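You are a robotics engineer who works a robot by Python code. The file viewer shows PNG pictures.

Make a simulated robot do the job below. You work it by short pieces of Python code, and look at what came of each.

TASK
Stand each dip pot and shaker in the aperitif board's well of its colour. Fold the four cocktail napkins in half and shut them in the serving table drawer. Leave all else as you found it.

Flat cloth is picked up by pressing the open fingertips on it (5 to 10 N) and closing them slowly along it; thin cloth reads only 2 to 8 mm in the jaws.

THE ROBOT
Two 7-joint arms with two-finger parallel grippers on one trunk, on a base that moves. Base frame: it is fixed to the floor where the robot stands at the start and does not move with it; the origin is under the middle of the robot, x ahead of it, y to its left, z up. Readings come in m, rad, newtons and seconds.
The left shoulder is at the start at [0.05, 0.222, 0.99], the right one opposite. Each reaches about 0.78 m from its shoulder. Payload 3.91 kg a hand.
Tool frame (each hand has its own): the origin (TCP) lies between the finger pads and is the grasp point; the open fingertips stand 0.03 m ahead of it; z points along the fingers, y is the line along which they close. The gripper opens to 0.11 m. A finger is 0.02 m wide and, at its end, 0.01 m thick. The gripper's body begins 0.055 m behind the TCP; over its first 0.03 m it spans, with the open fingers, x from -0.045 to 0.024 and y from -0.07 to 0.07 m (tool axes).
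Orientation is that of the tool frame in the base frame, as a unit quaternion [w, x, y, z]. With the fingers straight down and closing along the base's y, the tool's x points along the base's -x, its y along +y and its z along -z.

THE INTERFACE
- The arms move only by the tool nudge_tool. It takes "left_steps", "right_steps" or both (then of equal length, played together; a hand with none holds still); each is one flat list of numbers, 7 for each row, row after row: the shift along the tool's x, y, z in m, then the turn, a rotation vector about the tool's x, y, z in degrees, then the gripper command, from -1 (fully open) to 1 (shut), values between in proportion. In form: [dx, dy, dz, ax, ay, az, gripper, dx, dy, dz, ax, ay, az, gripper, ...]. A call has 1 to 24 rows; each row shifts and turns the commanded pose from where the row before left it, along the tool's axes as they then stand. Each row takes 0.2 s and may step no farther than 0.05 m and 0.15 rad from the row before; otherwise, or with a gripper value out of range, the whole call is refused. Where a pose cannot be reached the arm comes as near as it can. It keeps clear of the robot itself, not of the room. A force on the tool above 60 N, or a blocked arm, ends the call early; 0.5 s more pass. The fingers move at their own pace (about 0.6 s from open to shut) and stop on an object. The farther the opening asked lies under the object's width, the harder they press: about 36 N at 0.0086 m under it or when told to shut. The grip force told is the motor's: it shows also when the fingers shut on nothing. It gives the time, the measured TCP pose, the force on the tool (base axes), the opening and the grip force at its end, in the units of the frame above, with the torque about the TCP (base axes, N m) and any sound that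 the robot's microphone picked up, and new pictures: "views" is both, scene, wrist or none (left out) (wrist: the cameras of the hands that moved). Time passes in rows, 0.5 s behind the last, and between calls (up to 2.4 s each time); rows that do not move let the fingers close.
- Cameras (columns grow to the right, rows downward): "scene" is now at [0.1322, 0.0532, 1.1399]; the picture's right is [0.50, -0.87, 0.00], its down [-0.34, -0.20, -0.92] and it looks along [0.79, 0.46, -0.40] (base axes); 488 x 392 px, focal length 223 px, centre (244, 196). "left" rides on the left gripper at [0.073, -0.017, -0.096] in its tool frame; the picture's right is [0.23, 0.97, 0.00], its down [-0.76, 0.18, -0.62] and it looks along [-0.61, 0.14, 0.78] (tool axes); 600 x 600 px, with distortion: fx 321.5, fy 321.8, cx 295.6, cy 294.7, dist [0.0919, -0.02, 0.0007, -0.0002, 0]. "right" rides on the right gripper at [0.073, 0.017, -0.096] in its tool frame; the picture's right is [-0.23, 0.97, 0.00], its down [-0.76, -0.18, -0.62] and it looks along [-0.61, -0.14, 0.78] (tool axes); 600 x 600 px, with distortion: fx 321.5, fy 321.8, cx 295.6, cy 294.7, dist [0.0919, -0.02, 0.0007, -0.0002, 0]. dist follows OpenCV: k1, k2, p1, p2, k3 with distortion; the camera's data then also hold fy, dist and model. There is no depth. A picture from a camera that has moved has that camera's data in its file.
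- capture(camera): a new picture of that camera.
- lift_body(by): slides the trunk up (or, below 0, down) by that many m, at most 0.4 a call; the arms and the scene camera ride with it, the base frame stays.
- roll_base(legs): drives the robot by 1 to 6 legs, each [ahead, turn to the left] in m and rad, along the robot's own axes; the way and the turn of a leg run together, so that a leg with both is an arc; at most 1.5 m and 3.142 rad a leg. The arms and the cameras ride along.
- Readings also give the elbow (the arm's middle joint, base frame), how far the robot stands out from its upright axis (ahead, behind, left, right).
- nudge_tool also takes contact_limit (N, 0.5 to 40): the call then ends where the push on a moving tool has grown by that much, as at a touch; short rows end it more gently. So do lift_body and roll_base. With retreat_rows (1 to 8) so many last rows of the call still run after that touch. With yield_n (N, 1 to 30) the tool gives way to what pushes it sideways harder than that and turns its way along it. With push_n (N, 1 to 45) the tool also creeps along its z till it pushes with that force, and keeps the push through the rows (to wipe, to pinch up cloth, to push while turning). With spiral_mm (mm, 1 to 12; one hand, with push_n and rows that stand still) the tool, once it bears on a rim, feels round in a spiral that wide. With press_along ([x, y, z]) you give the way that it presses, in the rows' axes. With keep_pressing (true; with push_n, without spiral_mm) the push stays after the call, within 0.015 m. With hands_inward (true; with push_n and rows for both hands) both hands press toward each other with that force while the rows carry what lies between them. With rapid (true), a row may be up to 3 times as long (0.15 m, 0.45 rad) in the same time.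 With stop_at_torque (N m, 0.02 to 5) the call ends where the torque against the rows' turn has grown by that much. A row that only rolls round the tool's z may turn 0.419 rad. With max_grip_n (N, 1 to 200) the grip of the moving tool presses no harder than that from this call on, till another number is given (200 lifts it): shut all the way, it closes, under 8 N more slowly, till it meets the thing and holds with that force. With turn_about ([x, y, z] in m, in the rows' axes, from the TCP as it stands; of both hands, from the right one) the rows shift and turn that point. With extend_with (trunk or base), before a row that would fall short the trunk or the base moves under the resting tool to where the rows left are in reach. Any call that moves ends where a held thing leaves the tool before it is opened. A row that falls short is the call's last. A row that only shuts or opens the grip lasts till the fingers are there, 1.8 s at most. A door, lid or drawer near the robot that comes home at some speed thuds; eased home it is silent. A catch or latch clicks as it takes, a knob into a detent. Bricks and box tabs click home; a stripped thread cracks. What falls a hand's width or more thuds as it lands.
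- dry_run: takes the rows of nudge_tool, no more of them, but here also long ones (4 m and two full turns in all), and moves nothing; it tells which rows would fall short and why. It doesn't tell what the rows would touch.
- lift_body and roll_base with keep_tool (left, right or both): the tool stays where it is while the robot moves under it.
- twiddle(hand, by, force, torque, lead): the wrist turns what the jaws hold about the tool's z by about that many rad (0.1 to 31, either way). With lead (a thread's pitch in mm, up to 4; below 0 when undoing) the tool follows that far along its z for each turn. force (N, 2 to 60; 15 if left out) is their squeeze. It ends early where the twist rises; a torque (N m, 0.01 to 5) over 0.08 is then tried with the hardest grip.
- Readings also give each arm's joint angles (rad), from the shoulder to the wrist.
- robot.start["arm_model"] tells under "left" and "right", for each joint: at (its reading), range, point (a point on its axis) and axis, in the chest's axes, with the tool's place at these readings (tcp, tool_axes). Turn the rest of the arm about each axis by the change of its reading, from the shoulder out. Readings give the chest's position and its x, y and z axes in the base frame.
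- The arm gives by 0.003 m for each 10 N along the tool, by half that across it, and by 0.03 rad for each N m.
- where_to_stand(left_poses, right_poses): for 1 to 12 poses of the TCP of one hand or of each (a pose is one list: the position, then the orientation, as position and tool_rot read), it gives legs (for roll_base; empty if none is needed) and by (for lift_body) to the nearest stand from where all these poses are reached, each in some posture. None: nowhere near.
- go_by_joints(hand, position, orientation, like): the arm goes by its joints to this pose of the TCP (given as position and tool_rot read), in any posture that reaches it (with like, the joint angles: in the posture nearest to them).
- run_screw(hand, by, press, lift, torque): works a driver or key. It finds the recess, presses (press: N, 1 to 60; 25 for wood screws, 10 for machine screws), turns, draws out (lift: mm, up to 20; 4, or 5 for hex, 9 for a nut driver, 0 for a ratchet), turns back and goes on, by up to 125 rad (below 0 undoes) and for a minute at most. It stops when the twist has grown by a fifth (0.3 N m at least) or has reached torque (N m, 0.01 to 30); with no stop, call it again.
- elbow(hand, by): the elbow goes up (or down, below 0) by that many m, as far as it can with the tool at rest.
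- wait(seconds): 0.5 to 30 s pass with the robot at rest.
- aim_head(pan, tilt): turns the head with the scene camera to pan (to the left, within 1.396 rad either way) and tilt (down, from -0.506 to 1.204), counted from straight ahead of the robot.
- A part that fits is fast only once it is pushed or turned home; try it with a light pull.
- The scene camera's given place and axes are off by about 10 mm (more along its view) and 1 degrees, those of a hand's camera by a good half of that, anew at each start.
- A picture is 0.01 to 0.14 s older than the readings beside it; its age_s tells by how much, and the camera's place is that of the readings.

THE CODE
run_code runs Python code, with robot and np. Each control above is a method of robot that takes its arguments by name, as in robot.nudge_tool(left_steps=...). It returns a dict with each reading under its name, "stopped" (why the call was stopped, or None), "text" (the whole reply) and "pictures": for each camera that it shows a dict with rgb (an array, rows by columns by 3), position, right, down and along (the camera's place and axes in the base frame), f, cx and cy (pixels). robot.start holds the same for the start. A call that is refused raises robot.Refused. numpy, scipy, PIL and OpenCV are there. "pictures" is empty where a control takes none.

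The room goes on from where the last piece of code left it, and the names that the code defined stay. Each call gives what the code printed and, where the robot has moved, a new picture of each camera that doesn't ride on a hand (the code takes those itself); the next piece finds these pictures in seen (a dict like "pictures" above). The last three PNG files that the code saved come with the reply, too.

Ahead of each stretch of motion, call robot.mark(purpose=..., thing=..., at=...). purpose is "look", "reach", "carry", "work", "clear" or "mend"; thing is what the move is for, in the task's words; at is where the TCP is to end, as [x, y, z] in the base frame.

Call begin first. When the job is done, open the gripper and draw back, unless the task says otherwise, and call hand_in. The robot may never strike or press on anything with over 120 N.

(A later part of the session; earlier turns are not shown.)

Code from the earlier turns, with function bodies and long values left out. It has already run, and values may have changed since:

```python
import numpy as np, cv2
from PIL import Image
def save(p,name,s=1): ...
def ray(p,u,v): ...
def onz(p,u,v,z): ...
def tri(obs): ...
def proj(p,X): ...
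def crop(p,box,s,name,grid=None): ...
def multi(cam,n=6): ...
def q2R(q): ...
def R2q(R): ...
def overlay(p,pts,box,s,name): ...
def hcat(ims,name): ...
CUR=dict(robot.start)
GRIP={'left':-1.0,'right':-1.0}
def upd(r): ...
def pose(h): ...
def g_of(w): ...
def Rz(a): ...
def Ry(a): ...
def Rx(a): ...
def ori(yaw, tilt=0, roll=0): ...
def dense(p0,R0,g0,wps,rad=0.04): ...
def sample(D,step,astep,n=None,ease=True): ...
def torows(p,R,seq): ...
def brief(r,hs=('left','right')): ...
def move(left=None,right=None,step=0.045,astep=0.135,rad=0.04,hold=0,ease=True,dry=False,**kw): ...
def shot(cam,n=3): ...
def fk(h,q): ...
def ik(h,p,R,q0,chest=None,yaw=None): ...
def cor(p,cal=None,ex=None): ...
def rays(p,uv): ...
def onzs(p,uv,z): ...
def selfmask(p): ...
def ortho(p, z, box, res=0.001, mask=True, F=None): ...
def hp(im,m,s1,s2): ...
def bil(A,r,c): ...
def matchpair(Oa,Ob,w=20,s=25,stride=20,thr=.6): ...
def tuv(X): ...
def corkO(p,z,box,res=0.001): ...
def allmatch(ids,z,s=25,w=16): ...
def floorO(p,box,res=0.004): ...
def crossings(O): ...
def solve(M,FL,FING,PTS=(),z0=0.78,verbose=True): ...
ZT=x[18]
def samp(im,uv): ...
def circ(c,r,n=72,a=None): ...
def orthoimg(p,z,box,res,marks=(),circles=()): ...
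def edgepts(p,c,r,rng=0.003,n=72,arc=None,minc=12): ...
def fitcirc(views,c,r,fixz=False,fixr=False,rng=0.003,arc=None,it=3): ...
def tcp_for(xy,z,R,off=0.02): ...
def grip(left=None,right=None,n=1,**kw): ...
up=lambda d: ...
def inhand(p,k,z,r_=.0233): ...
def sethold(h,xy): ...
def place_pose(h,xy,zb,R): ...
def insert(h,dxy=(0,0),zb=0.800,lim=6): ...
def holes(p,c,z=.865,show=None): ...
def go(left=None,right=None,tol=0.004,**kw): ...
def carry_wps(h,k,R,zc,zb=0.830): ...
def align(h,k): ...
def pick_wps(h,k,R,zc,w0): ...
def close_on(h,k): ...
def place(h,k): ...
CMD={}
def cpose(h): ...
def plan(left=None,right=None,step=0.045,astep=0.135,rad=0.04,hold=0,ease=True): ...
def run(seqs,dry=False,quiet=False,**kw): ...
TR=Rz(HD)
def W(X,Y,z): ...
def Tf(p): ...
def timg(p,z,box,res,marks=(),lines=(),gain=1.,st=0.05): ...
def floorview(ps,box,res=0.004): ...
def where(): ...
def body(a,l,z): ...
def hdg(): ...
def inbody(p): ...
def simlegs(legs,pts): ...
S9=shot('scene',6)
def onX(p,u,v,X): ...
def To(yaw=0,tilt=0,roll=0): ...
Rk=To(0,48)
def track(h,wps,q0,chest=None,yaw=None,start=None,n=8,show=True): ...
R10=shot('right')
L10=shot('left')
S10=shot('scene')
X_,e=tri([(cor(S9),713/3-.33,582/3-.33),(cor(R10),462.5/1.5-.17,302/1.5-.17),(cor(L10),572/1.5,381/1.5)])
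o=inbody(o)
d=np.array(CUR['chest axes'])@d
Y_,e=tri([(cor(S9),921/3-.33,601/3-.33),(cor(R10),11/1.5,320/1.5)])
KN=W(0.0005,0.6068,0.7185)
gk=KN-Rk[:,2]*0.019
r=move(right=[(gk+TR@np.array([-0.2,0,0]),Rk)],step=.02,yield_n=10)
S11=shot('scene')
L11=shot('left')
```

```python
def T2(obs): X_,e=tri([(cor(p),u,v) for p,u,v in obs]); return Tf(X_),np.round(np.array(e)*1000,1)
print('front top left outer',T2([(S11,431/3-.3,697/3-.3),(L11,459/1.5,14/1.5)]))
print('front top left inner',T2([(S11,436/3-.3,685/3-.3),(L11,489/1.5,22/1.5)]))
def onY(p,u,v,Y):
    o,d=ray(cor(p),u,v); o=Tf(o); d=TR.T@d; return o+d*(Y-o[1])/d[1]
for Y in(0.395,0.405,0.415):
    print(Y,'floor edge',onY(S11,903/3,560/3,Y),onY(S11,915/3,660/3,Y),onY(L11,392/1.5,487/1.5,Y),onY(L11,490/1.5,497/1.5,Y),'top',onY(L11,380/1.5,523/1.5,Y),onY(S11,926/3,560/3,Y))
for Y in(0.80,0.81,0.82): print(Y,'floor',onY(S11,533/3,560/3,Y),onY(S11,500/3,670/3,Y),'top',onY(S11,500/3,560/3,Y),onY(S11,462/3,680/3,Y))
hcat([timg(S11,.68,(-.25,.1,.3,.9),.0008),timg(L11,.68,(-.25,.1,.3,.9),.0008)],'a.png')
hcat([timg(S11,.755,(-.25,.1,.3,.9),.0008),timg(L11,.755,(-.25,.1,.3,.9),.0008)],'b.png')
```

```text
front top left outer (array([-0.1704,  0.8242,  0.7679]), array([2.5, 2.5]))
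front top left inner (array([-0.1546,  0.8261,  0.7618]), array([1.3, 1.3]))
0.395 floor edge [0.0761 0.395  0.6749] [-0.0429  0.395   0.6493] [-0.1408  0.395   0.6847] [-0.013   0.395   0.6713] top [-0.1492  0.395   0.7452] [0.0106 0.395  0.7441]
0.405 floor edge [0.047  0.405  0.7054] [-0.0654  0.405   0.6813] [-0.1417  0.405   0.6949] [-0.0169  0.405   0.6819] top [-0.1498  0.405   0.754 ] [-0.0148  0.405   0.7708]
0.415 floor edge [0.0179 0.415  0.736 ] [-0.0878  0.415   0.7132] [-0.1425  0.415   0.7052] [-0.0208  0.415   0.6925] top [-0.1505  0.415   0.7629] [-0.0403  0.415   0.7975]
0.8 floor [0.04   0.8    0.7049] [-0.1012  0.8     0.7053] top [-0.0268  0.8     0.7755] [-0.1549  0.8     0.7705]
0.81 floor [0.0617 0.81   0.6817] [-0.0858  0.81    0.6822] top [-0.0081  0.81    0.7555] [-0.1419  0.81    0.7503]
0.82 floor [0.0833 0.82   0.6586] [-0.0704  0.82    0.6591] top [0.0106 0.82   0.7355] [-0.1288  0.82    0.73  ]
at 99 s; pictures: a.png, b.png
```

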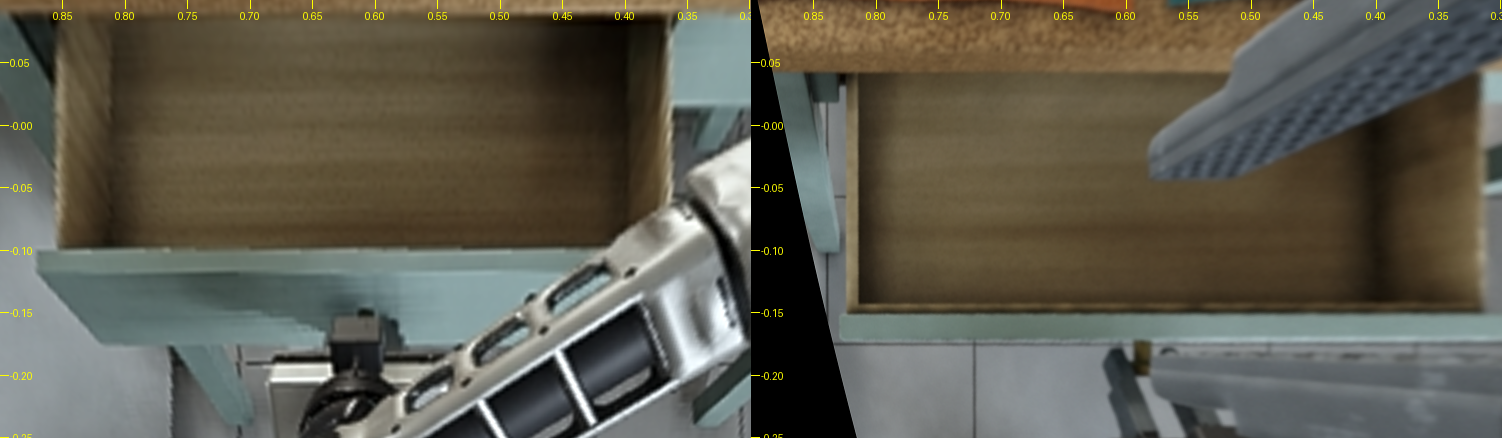

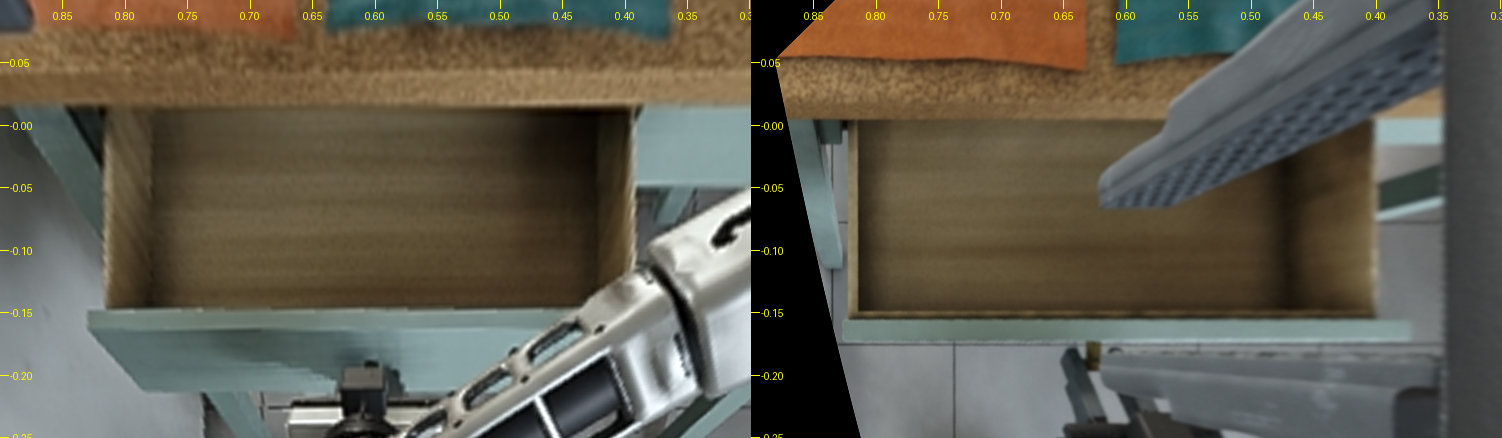

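```python
p0,R0_=pose('right'); w=[(p0+TR@np.array([-0.05,0,0]),R0_)]
d=move(right=w,step=.006,ease=False,dry=True)
if 'every row is in reach' in d['text']:
    r=move(right=w,step=.006,ease=False,contact_limit=12)
    print(Tf(pose('right')[0]),TR.T@np.array(r['right_wrist_force']))
L12=shot('left');timg(L12,.755,(-.3,.1,.3,.9),.0008).save('a.png')
```

```text
9 rows every row is in reach
t 101.8 stopped: None
  right [0.9701, 0.6802, 0.7319] F [9.3, -15.2, -1.6] open 0.0274 gf 36.3 elbow [0.771, 0.625, 0.994] q [1.197, -0.11, -2.262, 1.848, -2.796, 1.71, -0.771]
  > right joints allow a turn about the tool's z of: [3.84, -2.443]
   right 9 rows; err mm [0.  0.3 0. ] deg 0.0
[-0.2559  0.608   0.7319] [17.0353  5.2277 -1.6   ]
at 102 s; pictures: scene, a.png
```

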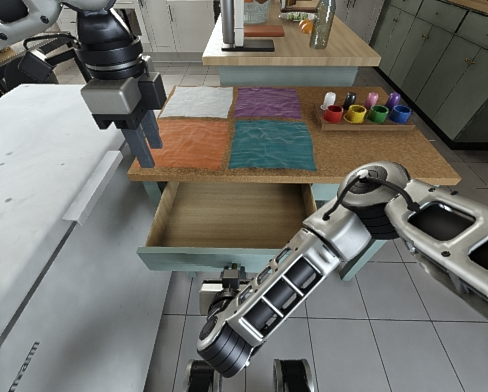

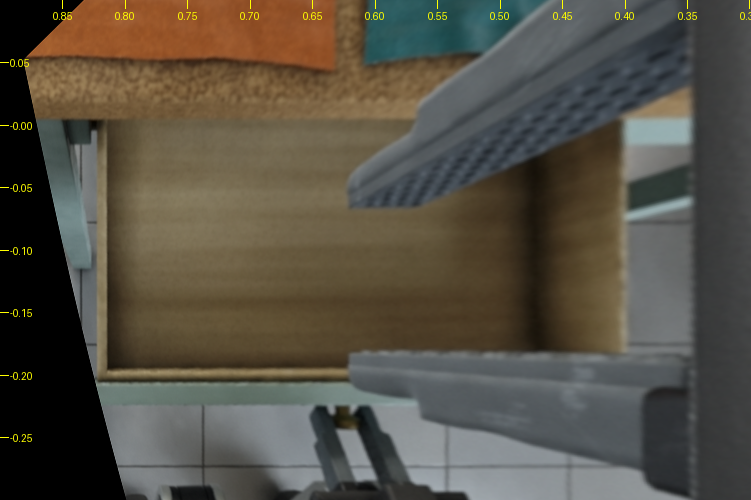

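```python
robot.mark(purpose='clear',thing='serving table drawer knob',at=(pose('right')[0]+up(.1)).tolist())
r=grip(right=0.045); CMD.pop('right',None)
p0,R0_=pose('right')
robot.mark(purpose='reach',thing='teal cocktail napkin',at=W(0.15,0.42,0.83).tolist())
wr_=[(p0+up(.1)+TR@np.array([-.003,0,0]),To(0,38)),(body(.40,-.12,.93),To(-35,10)),(body(.51,-.21,.96),To(-90),g_of(.04))]
wl_=[(body(.51,.0,.96),To(-90,8),g_of(.04))]
seq=plan(wl_,wr_,rad=.06); n=len(seq['right'])
# the left hand comes in late, once the right is past
Dl=dense(*cpose('left'),GRIP['left'],wl_); k=n//2
seq['left']=[(cpose('left')[0],cpose('left')[1],GRIP['left'])]*(n-k)+sample(Dl,.045,.135,k)
d=run(seq,dry=True)
if 'every row is in reach' in d['text']: r=run(seq)
c,th=where()
for a in(.45,.5,.55): simlegs([[.102,a],[.102,-a-np.radians(th)]],[(0,0)])
```

```text
t 102.8 stopped: None
  right [0.9699, 0.6808, 0.7318] F [0.3, -3.6, -1.2] open 0.0454 gf 0.1 elbow [0.772, 0.625, 0.995] q [1.199, -0.112, -2.264, 1.847, -2.793, 1.709, -0.771]
  > right joints allow a turn about the tool's z of: [3.84, -2.443]
17 rows every row is in reach
t 106.7 stopped: None
  left [0.9905, 0.4883, 0.9606] F [-0.4, -1.4, 2.0] open 0.0396 gf 0.1 elbow [1.196, 0.717, 1.114] q [1.56, 0.192, -1.433, 1.222, 1.592, -1.581, -0.565]
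  right [0.7872, 0.4349, 0.9583] F [0.3, -1.7, -0.5] open 0.0394 gf 0.0 elbow [0.548, 0.591, 1.121] q [1.593, 0.696, -1.492, 1.477, -1.555, 1.676, -0.763]
  > left joints allow a turn about the tool's z of: [2.443, -3.491]
  > right joints allow a turn about the tool's z of: [3.665, -2.094]
   left 17 rows; err mm [-0.1 -0.3  0.6] deg 0.2
   right 17 rows; err mm [-1.4  3.5 -1.7] deg 0.85
chest in table frame [-0.5751  0.5677  1.1144] heading 1.4123953879605438
chest in table frame [-0.5751  0.5677  1.1144] heading 1.4123953879605438
 -> [-0.4771  0.5927] 27.195496168847576
 -> [-0.3788  0.6165] -3.3793393490549868e-15
chest in table frame [-0.5751  0.5677  1.1144] heading 1.4123953879605438
 -> [-0.4779  0.5951] 30.060285144501716
 -> [-0.3805  0.6213] -8.150171371250262e-15
chest in table frame [-0.5751  0.5677  1.1144] heading 1.4123953879605438
 -> [-0.4788  0.5975] 32.92507412015582
 -> [-0.3824  0.626 ] 1.0933156717530839e-14
at 107 s; pictures: scene
```

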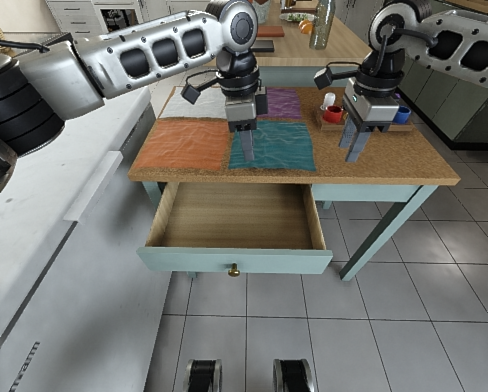

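```python
r=upd(robot.roll_base(legs=[[0.1,0.53],[0.1,-0.555]])); CMD.clear(); brief(r); c,th=where()
S12=shot('scene',6);L13=shot('left');R13=shot('right')
save(S12,'a.png',2.5); hcat([Image.fromarray(L13['rgb']),Image.fromarray(R13['rgb'])],'b.png')
print(Tf(pose('left')[0]),Tf(pose('right')[0]))
hcat([timg(p,ZT+.004,(-.02,.32,.33,.69),.0007) for p in(S12,L13,R13)],'c.png')
```

```text
t 110.2 stopped: None
  left [1.082, 0.3232, 0.9602] F [-0.4, -0.4, 0.9] open 0.0396 gf 0.0 elbow [1.291, 0.548, 1.113] q [1.559, 0.195, -1.431, 1.227, 1.588, -1.581, -0.562]
  right [0.8781, 0.2727, 0.9584] F [-0.3, -1.1, -0.9] open 0.0394 gf 0.1 elbow [0.641, 0.432, 1.121] q [1.592, 0.695, -1.492, 1.478, -1.555, 1.676, -0.761]
chest in table frame [-0.3919  0.6227  1.1144] heading 0.5395368051769367
[0.1177 0.6276 0.9602] [0.1159 0.4176 0.9584]
at 110 s; pictures: scene, a.png, b.png, c.png
```

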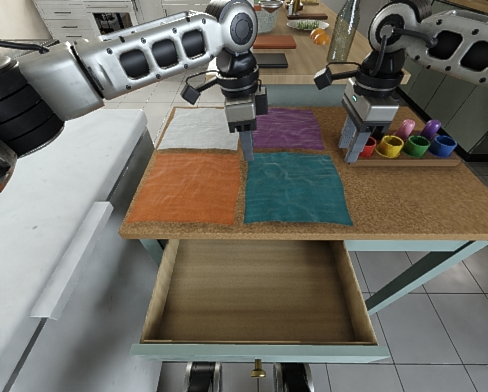

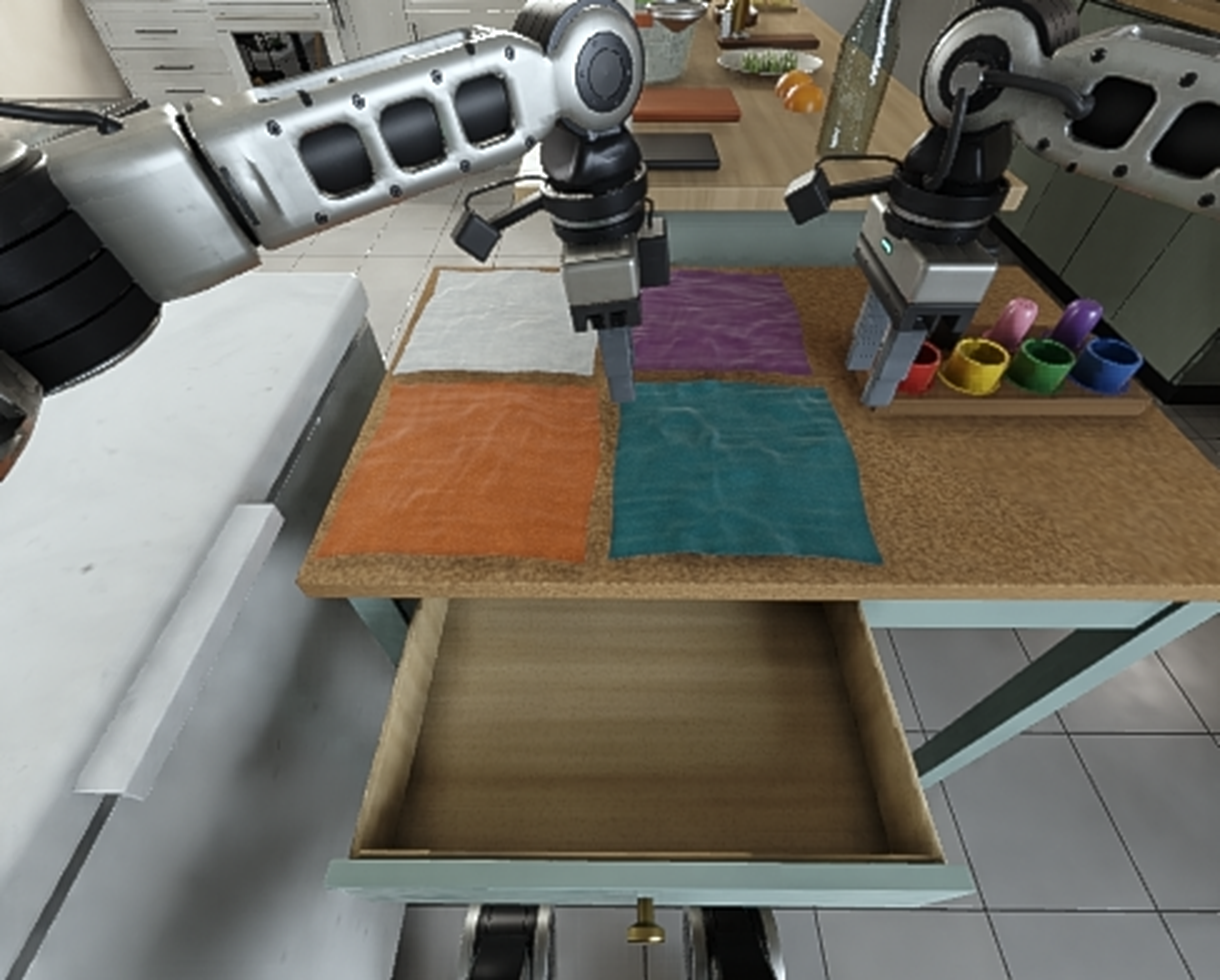

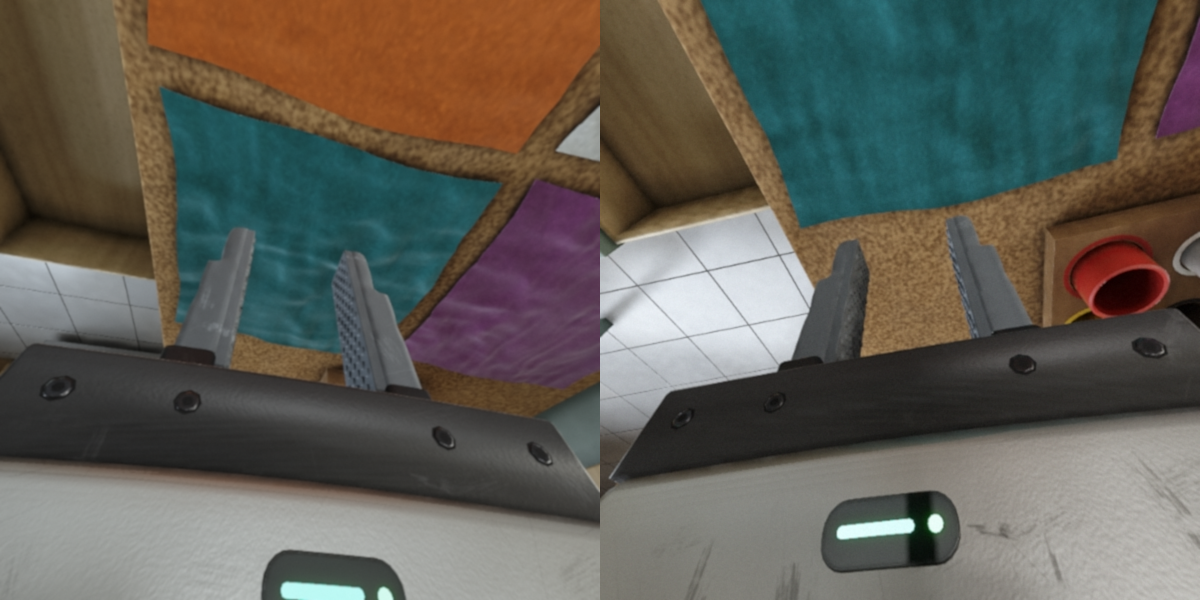

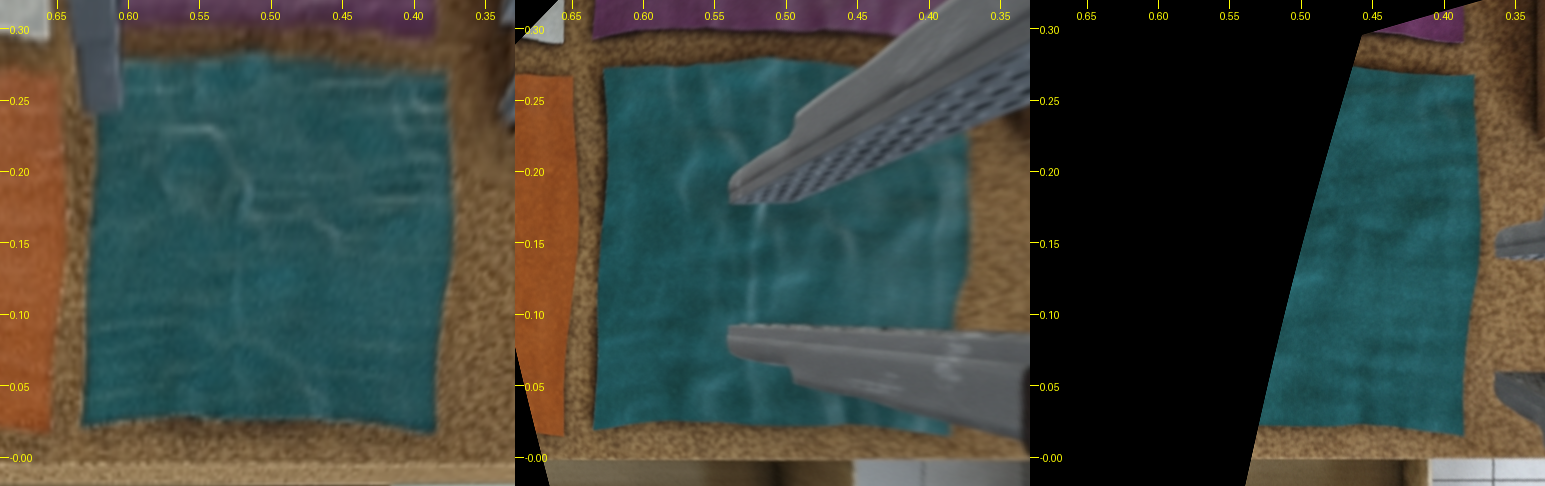

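```python
Rp=To(-90)
PL=W(0.148,0.600,ZT+0.035); PR=W(0.143,0.405,ZT+0.035)
robot.mark(purpose='reach',thing='teal cocktail napkin',at=PL.tolist())
r=go(left=[(PL+up(.04),Rp),(PL,Rp)],right=[(PR+up(.04),Rp),(PR,Rp)],step=.03,rad=.03)
L14=shot('left');R14=shot('right')
hcat([Image.fromarray(L14['rgb']),Image.fromarray(R14['rgb'])],'a.png')
print(Tf(pose('left')[0]),Tf(pose('right')[0]))
```

```text
6 rows every row is in reach
t 111.8 stopped: None
  left [1.0624, 0.2871, 0.8329] F [-2.1, -0.9, 2.8] open 0.0396 gf 0.0 elbow [1.209, 0.533, 1.059] q [1.381, -0.084, -1.557, 0.777, 1.415, -1.459, -0.71]
  right [0.872, 0.2432, 0.833] F [-0.1, -0.4, -0.3] open 0.0394 gf 0.0 elbow [0.656, 0.43, 1.067] q [1.377, 0.641, -1.562, 1.299, -1.691, 1.424, -0.897]
  > left joints allow a turn about the tool's z of: [2.269, -3.665]
  > right joints allow a turn about the tool's z of: [3.84, -2.094]
   left 6 rows; err mm [-0.4  0.1 -0.9] deg 0.17
   right 6 rows; err mm [-0.6 -0.1 -0.8] deg 0.27
[0.1478 0.5997 0.8329] [0.143  0.4043 0.833 ]
at 112 s; pictures: scene, a.png
```

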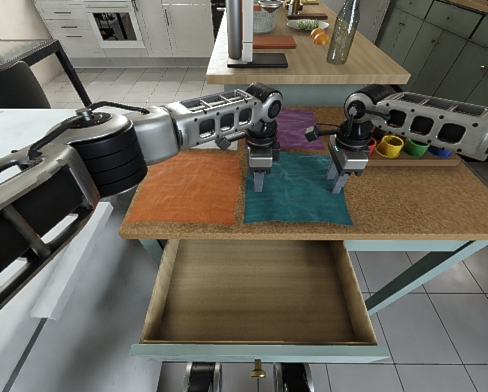

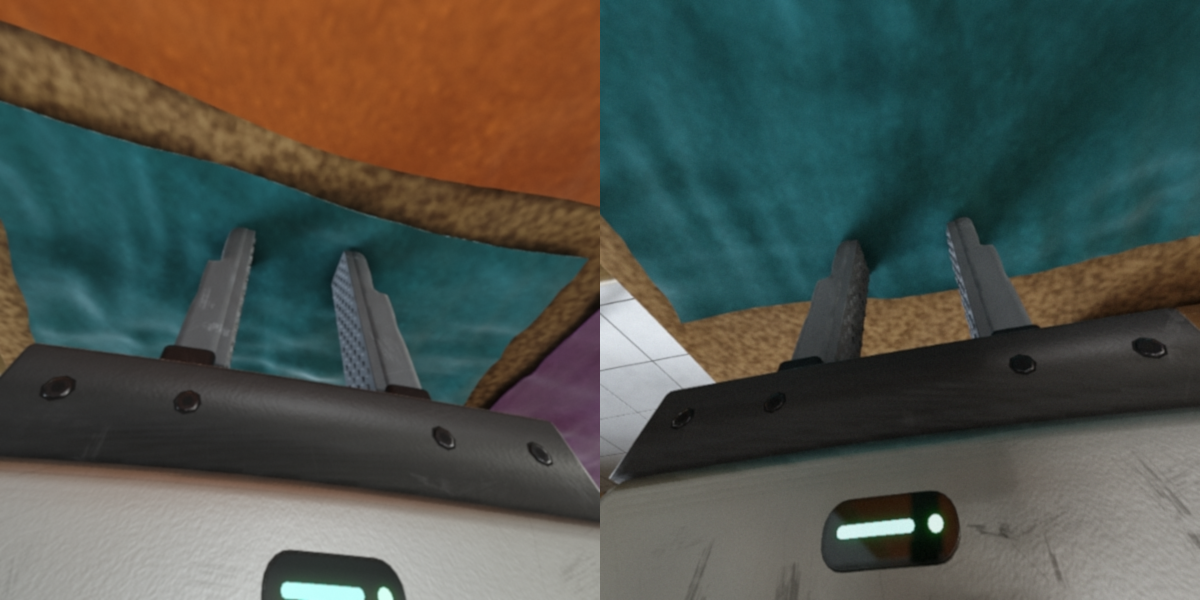

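```python
def pinch(hs=('left','right'),w0=0.04,f=7,still=4):
    ws=[w0]*still+[w for w in(0.046,0.04,0.034,0.028,0.022,0.016,0.008) if w<w0-.003]+[0,0]
    a={h+'_steps':[x for w in ws for x in(0,0,0,0,0,0,g_of(w))] for h in hs}
    r=upd(robot.nudge_tool(**a,push_n=f))
    for h in hs: GRIP[h]=1.0; CMD.pop(h,None)
    brief(r,hs); print([Tf(pose(h)[0]) for h in hs]); return r
robot.mark(purpose='work',thing='teal cocktail napkin',at=(PL-up(.005)).tolist())
r=pinch()
L15=shot('left');R15=shot('right');S13=shot('scene')
hcat([Image.fromarray(L15['rgb']),Image.fromarray(R15['rgb'])],'a.png');crop(S13,(220,130,380,250),7,'b.png')
```

```text
t 120.0 stopped: None
  left [1.0623, 0.2876, 0.8311] F [-3.4, -1.6, 6.6] open 0.0 gf 7.7 elbow [1.209, 0.533, 1.057] q [1.375, -0.082, -1.557, 0.78, 1.408, -1.45, -0.71]
  right [0.8726, 0.2435, 0.8314] F [-0.7, 0.6, 7.9] open 0.0019 gf 22.3 elbow [0.657, 0.43, 1.065] q [1.374, 0.634, -1.564, 1.293, -1.698, 1.422, -0.89]
  > left joints allow a turn about the tool's z of: [2.269, -3.665]
  > right joints allow a turn about the tool's z of: [3.84, -2.094]
[array([0.1473, 0.5997, 0.8311]), array([0.1428, 0.405 , 0.8314])]
at 120 s; pictures: scene, a.png, b.png
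```

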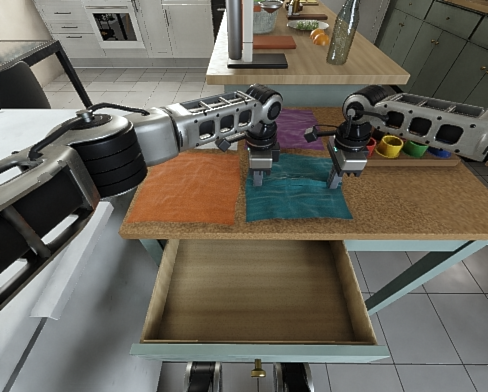

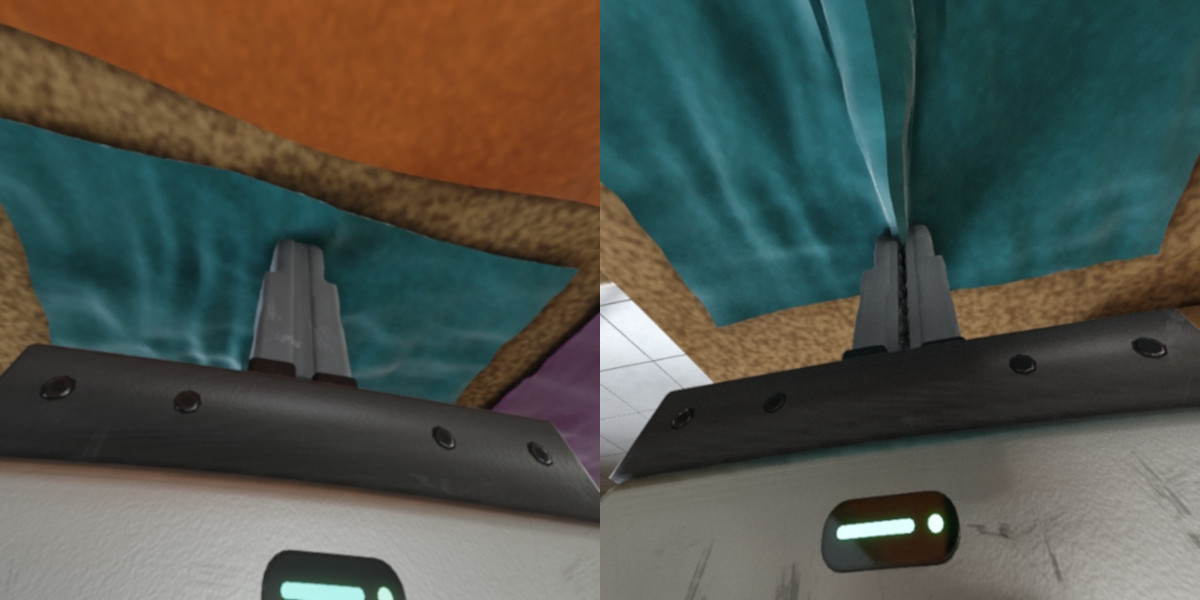

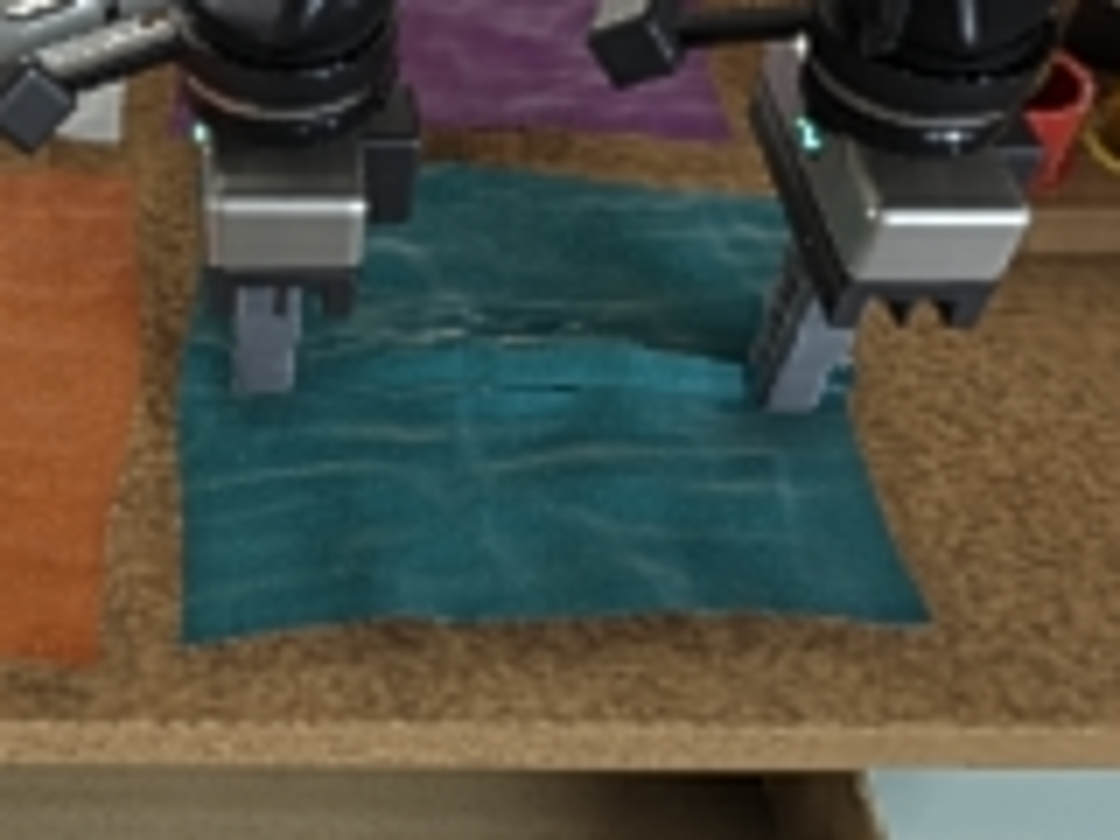

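```python
hcat([timg(p,ZT+.003,(-.02,.32,.33,.69),.0007) for p in(L14,L15,R15)],'c.png')
robot.mark(purpose='mend',thing='teal cocktail napkin',at=(PL-up(.005)).tolist())
p0,R0_=pose('left')
seq={'left':[(p0+up(.006),R0_,g_of(0.0)),(p0+up(.009),R0_,g_of(.048)),(p0+up(.009),R0_,g_of(.048)),(p0+up(.005),R0_,g_of(.048))]}
r=run(seq); F0=r['left_wrist_force'][2]
r=pinch(('left',),w0=.048,f=10,still=3)
L16=shot('left');R16=shot('right');S14=shot('scene')
hcat([Image.fromarray(L16['rgb']),Image.fromarray(R16['rgb'])],'a.png');crop(S14,(220,130,380,250),7,'b.png')
```

```text
t 121.3 stopped: None
  left [1.0623, 0.2875, 0.8338] F [-0.3, -1.2, 1.2] open 0.0475 gf 0.0 elbow [1.21, 0.533, 1.058] q [1.379, -0.082, -1.552, 0.782, 1.408, -1.459, -0.712]
  > left joints allow a turn about the tool's z of: [2.269, -3.665]
   left 4 rows; err mm [ 0.  -0.1 -2.3] deg 0.23
t 128.6 stopped: None
  left [1.0615, 0.2876, 0.8311] F [-0.7, 1.6, 10.6] open 0.0029 gf 11.5 elbow [1.208, 0.533, 1.056] q [1.37, -0.087, -1.545, 0.771, 1.4, -1.456, -0.719]
  > left joints allow a turn about the tool's z of: [2.269, -3.665]
[array([0.1471, 0.5989, 0.8311])]
at 129 s; pictures: scene, c.png, a.png, b.png
```

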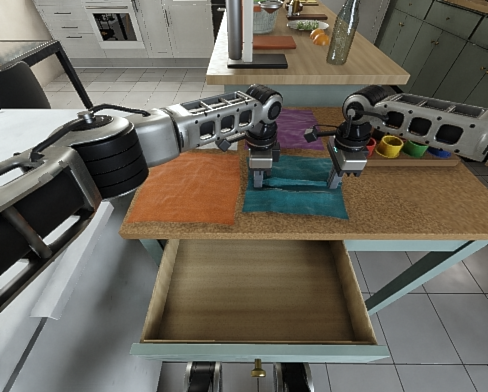

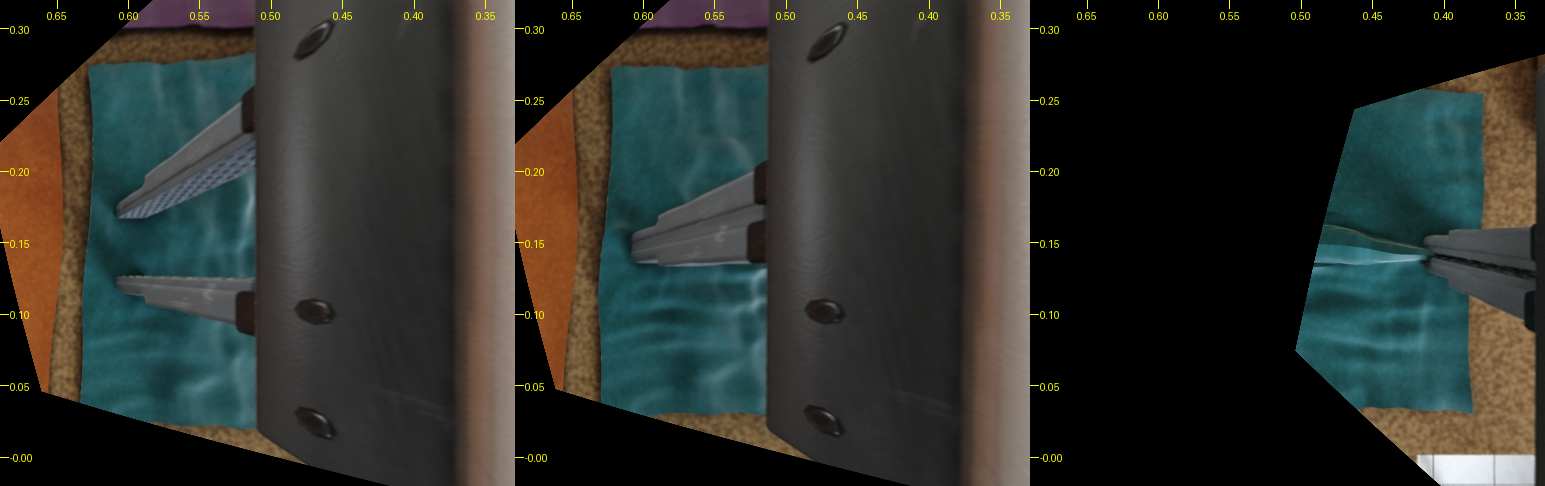

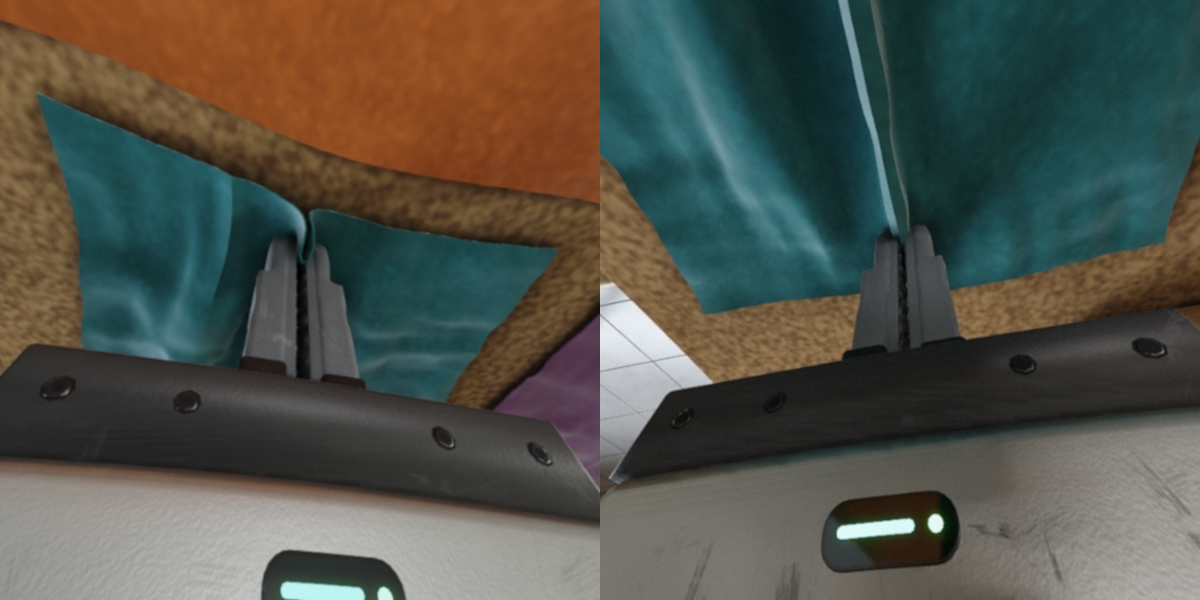

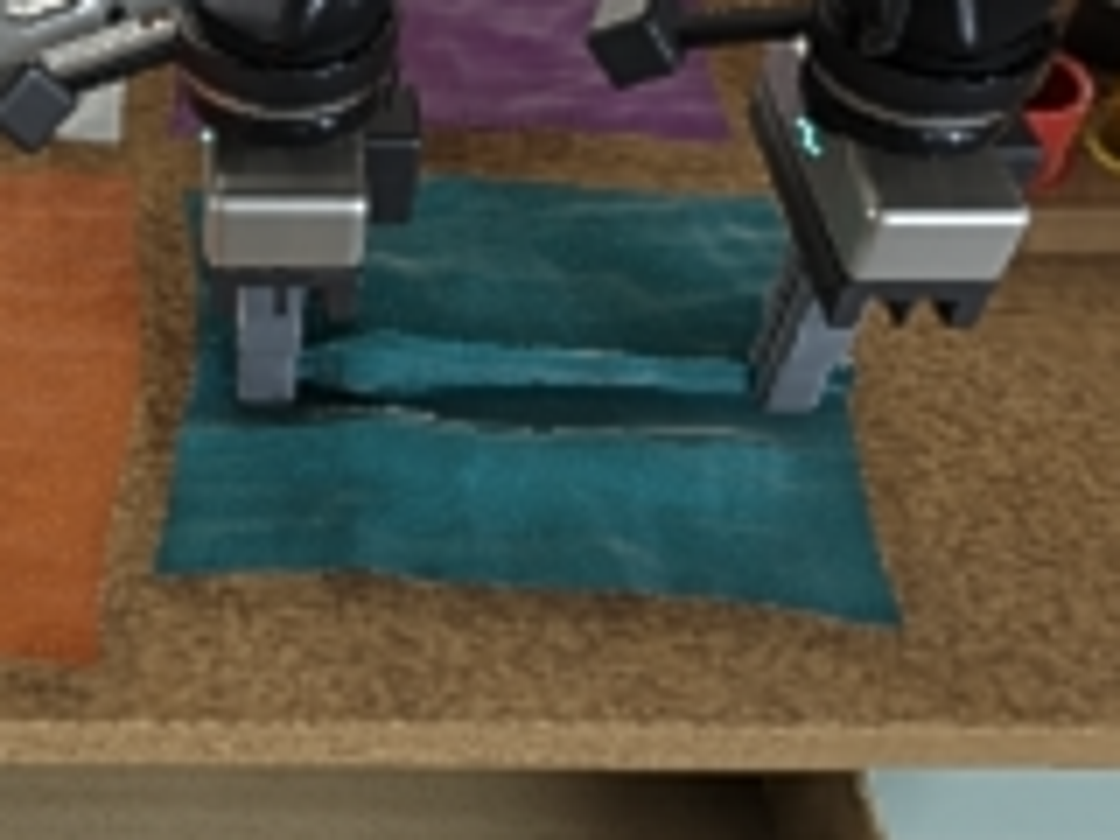

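```python
hcat([timg(p,ZT+.003,(-.02,.32,.33,.69),.0007) for p in(S14,L16,R16)],'c.png')
YC=0.605
def lift_over(X1=-0.035,zt=0.965,YC=YC,step=.03):
    a,b=Tf(pose('left')[0]),Tf(pose('right')[0]); hw=np.linalg.norm((a-b)[:2])/2
    w={}
    for h,s,q in(('left',1,a),('right',-1,b)):
        w[h]=[(W(q[0],q[1],zt+.003),Rp),(W(X1,YC+s*hw,zt+.003),Rp)]
    return go(**w,step=step,rad=.035,tol=.008)
robot.mark(purpose='work',thing='teal cocktail napkin',at=W(-0.035,0.70,0.965).tolist())
r=lift_over(); CMD.clear()
L17=shot('left');R17=shot('right');S15=shot('scene')
hcat([Image.fromarray(L17['rgb']),Image.fromarray(R17['rgb'])],'a.png');save(S15,'b.png',2.5)
print(Tf(pose('left')[0]),Tf(pose('right')[0]))
```

```text
13 rows every row is in reach
t 131.6 stopped: None
  left [1.1168, 0.4903, 0.964] F [-0.9, -2.3, -0.2] open 0.0022 gf 9.2 elbow [1.378, 0.603, 1.103] q [1.511, 0.541, -1.368, 2.033, 1.606, -1.745, -0.084]
  right [0.927, 0.4408, 0.9648] F [1.2, -2.3, 0.0] open 0.0019 gf 22.3 elbow [0.64, 0.432, 1.122] q [1.592, 0.7, -1.449, 2.101, -1.485, 1.677, -0.15]
  > left joints allow a turn about the tool's z of: [2.793, -3.142]
  > right joints allow a turn about the tool's z of: [3.142, -2.793]
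   left 13 rows; err mm [ 0.8  0.7 -4. ] deg 0.44
   right 13 rows; err mm [-1.2 -0.5 -3.2] deg 0.22
[-0.0355  0.7029  0.964 ] [-0.0348  0.5068  0.9648]
at 132 s; pictures: scene, c.png, a.png, b.png
```

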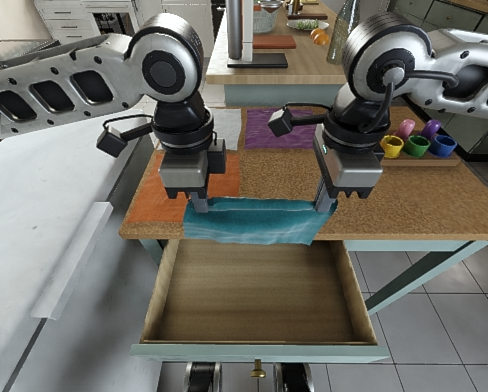

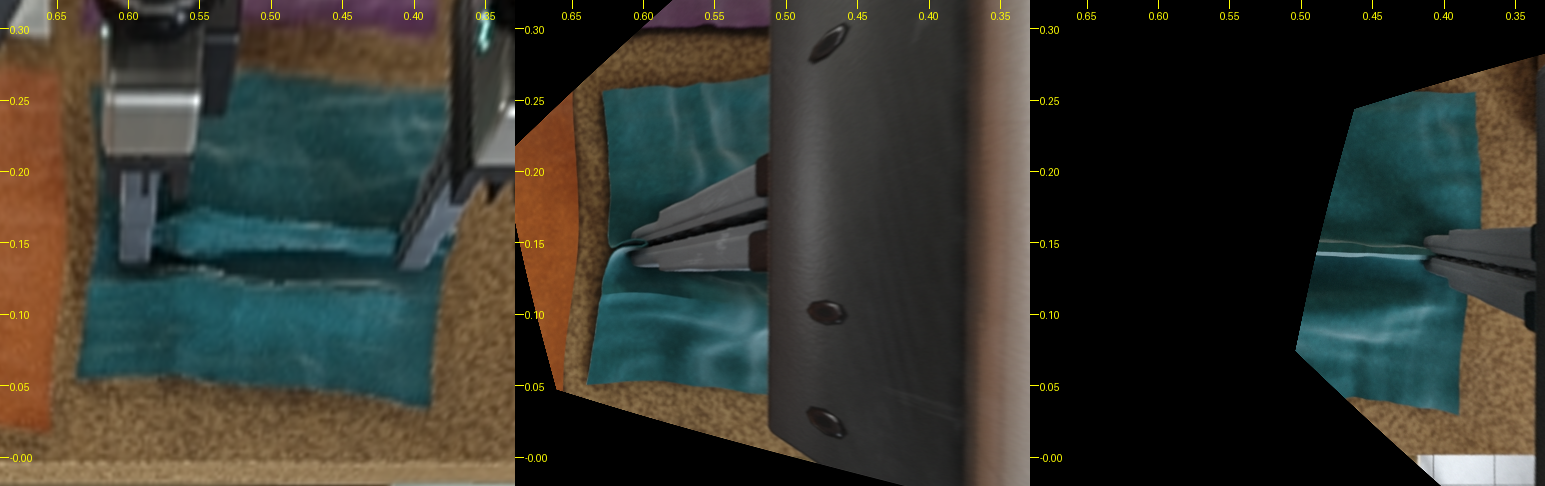

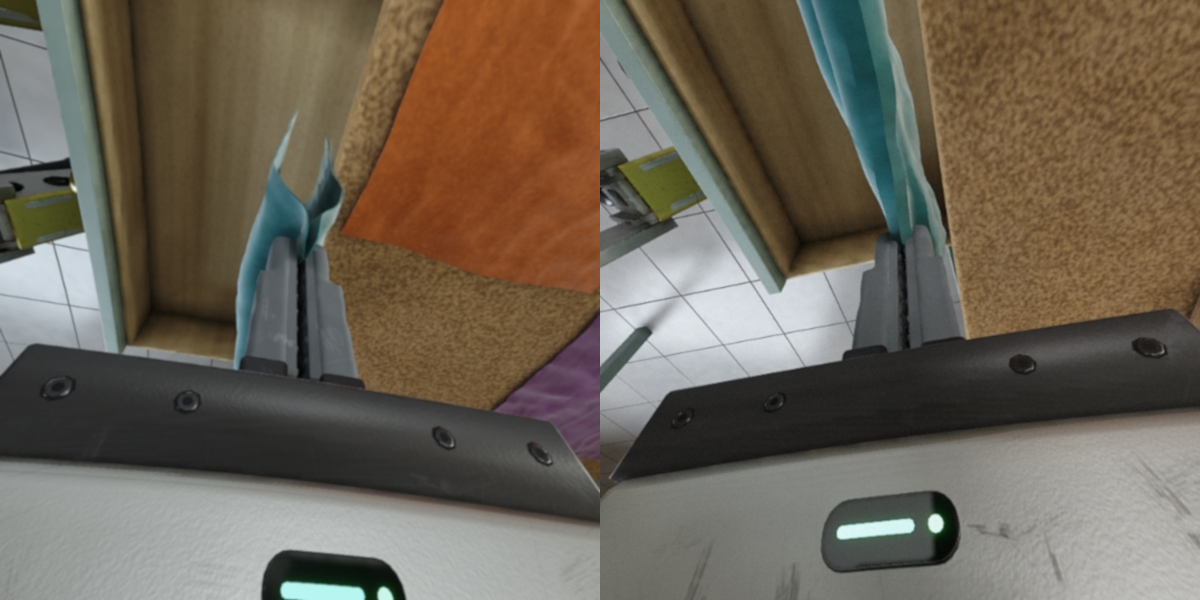

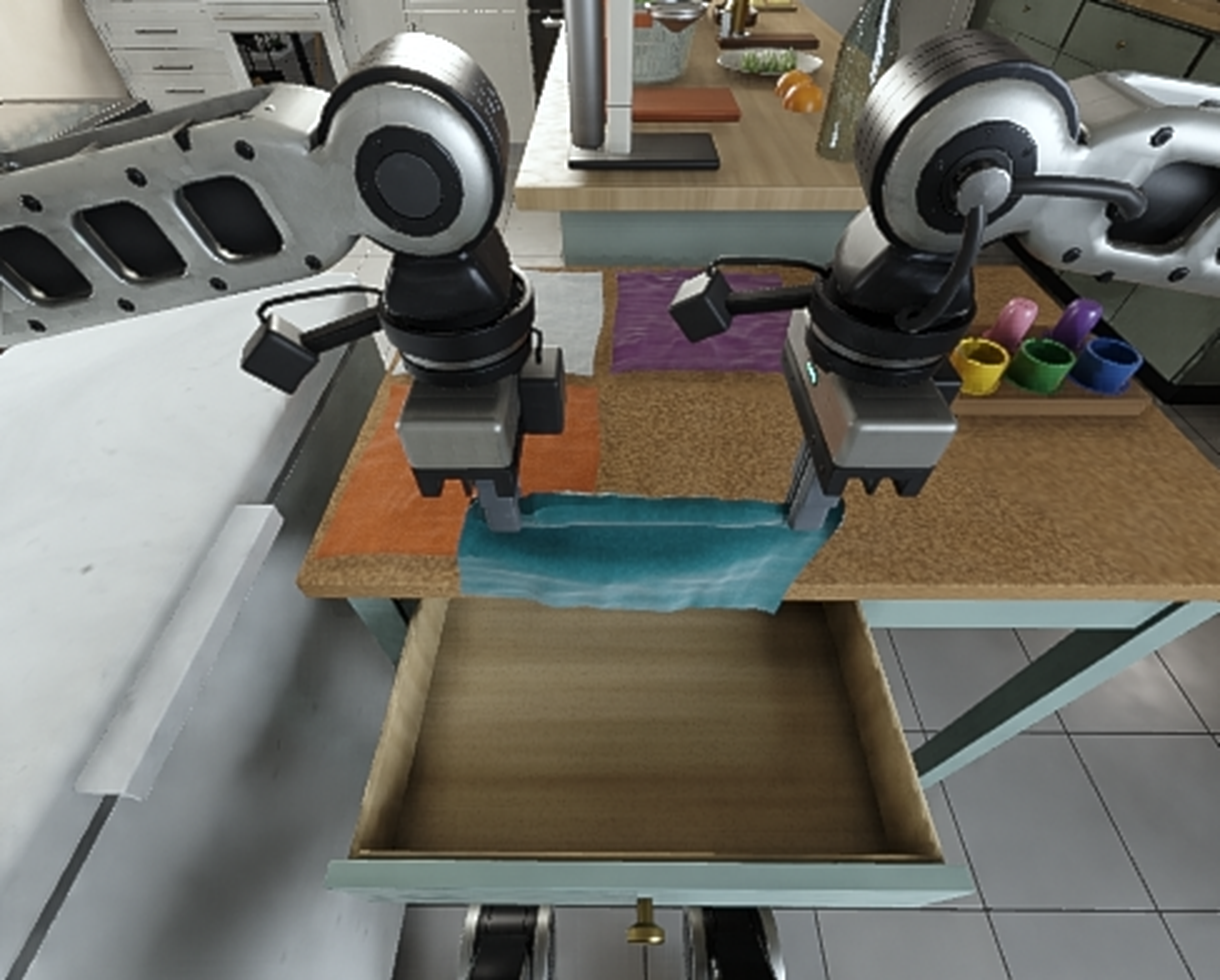

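```python
crop(S15,(170,190,345,255),8,'a.png',10)
print('near-left bottom',T2([(L17,297,111),(S15,184.3,237)]))
print('inner front top right',T2([(R17,786-600,275),(S15,940/2.5,858/2.5),(L17,124,343)]))
print('inner front floor right',T2([(R17,800-600,244),(L17,151,313)]))
hcat([timg(p,.752,(-.27,.02,.35,.85),.001) for p in(S15,L17,R17)],'b.png')
print([T2([(S9,a,b),(S15,c,d)]) for a,b,c,d in[(108,151,94.5,202),(63.7,219,31,316)]])
```

```text
near-left bottom (array([-0.0455,  0.7454,  0.853 ]), array([1.4, 1.4]))
inner front top right (array([-0.2024,  0.3968,  0.7502]), array([2.8, 4.4, 4.6]))
inner front floor right (array([-0.191 ,  0.4088,  0.6955]), array([0.4, 0.4]))
[(array([0.0629, 0.9781, 0.8269]), array([0.3, 0.3])), (array([-0.1768,  0.972 ,  0.8293]), array([0.3, 0.3]))]
at 132 s; pictures: a.png, b.png
```

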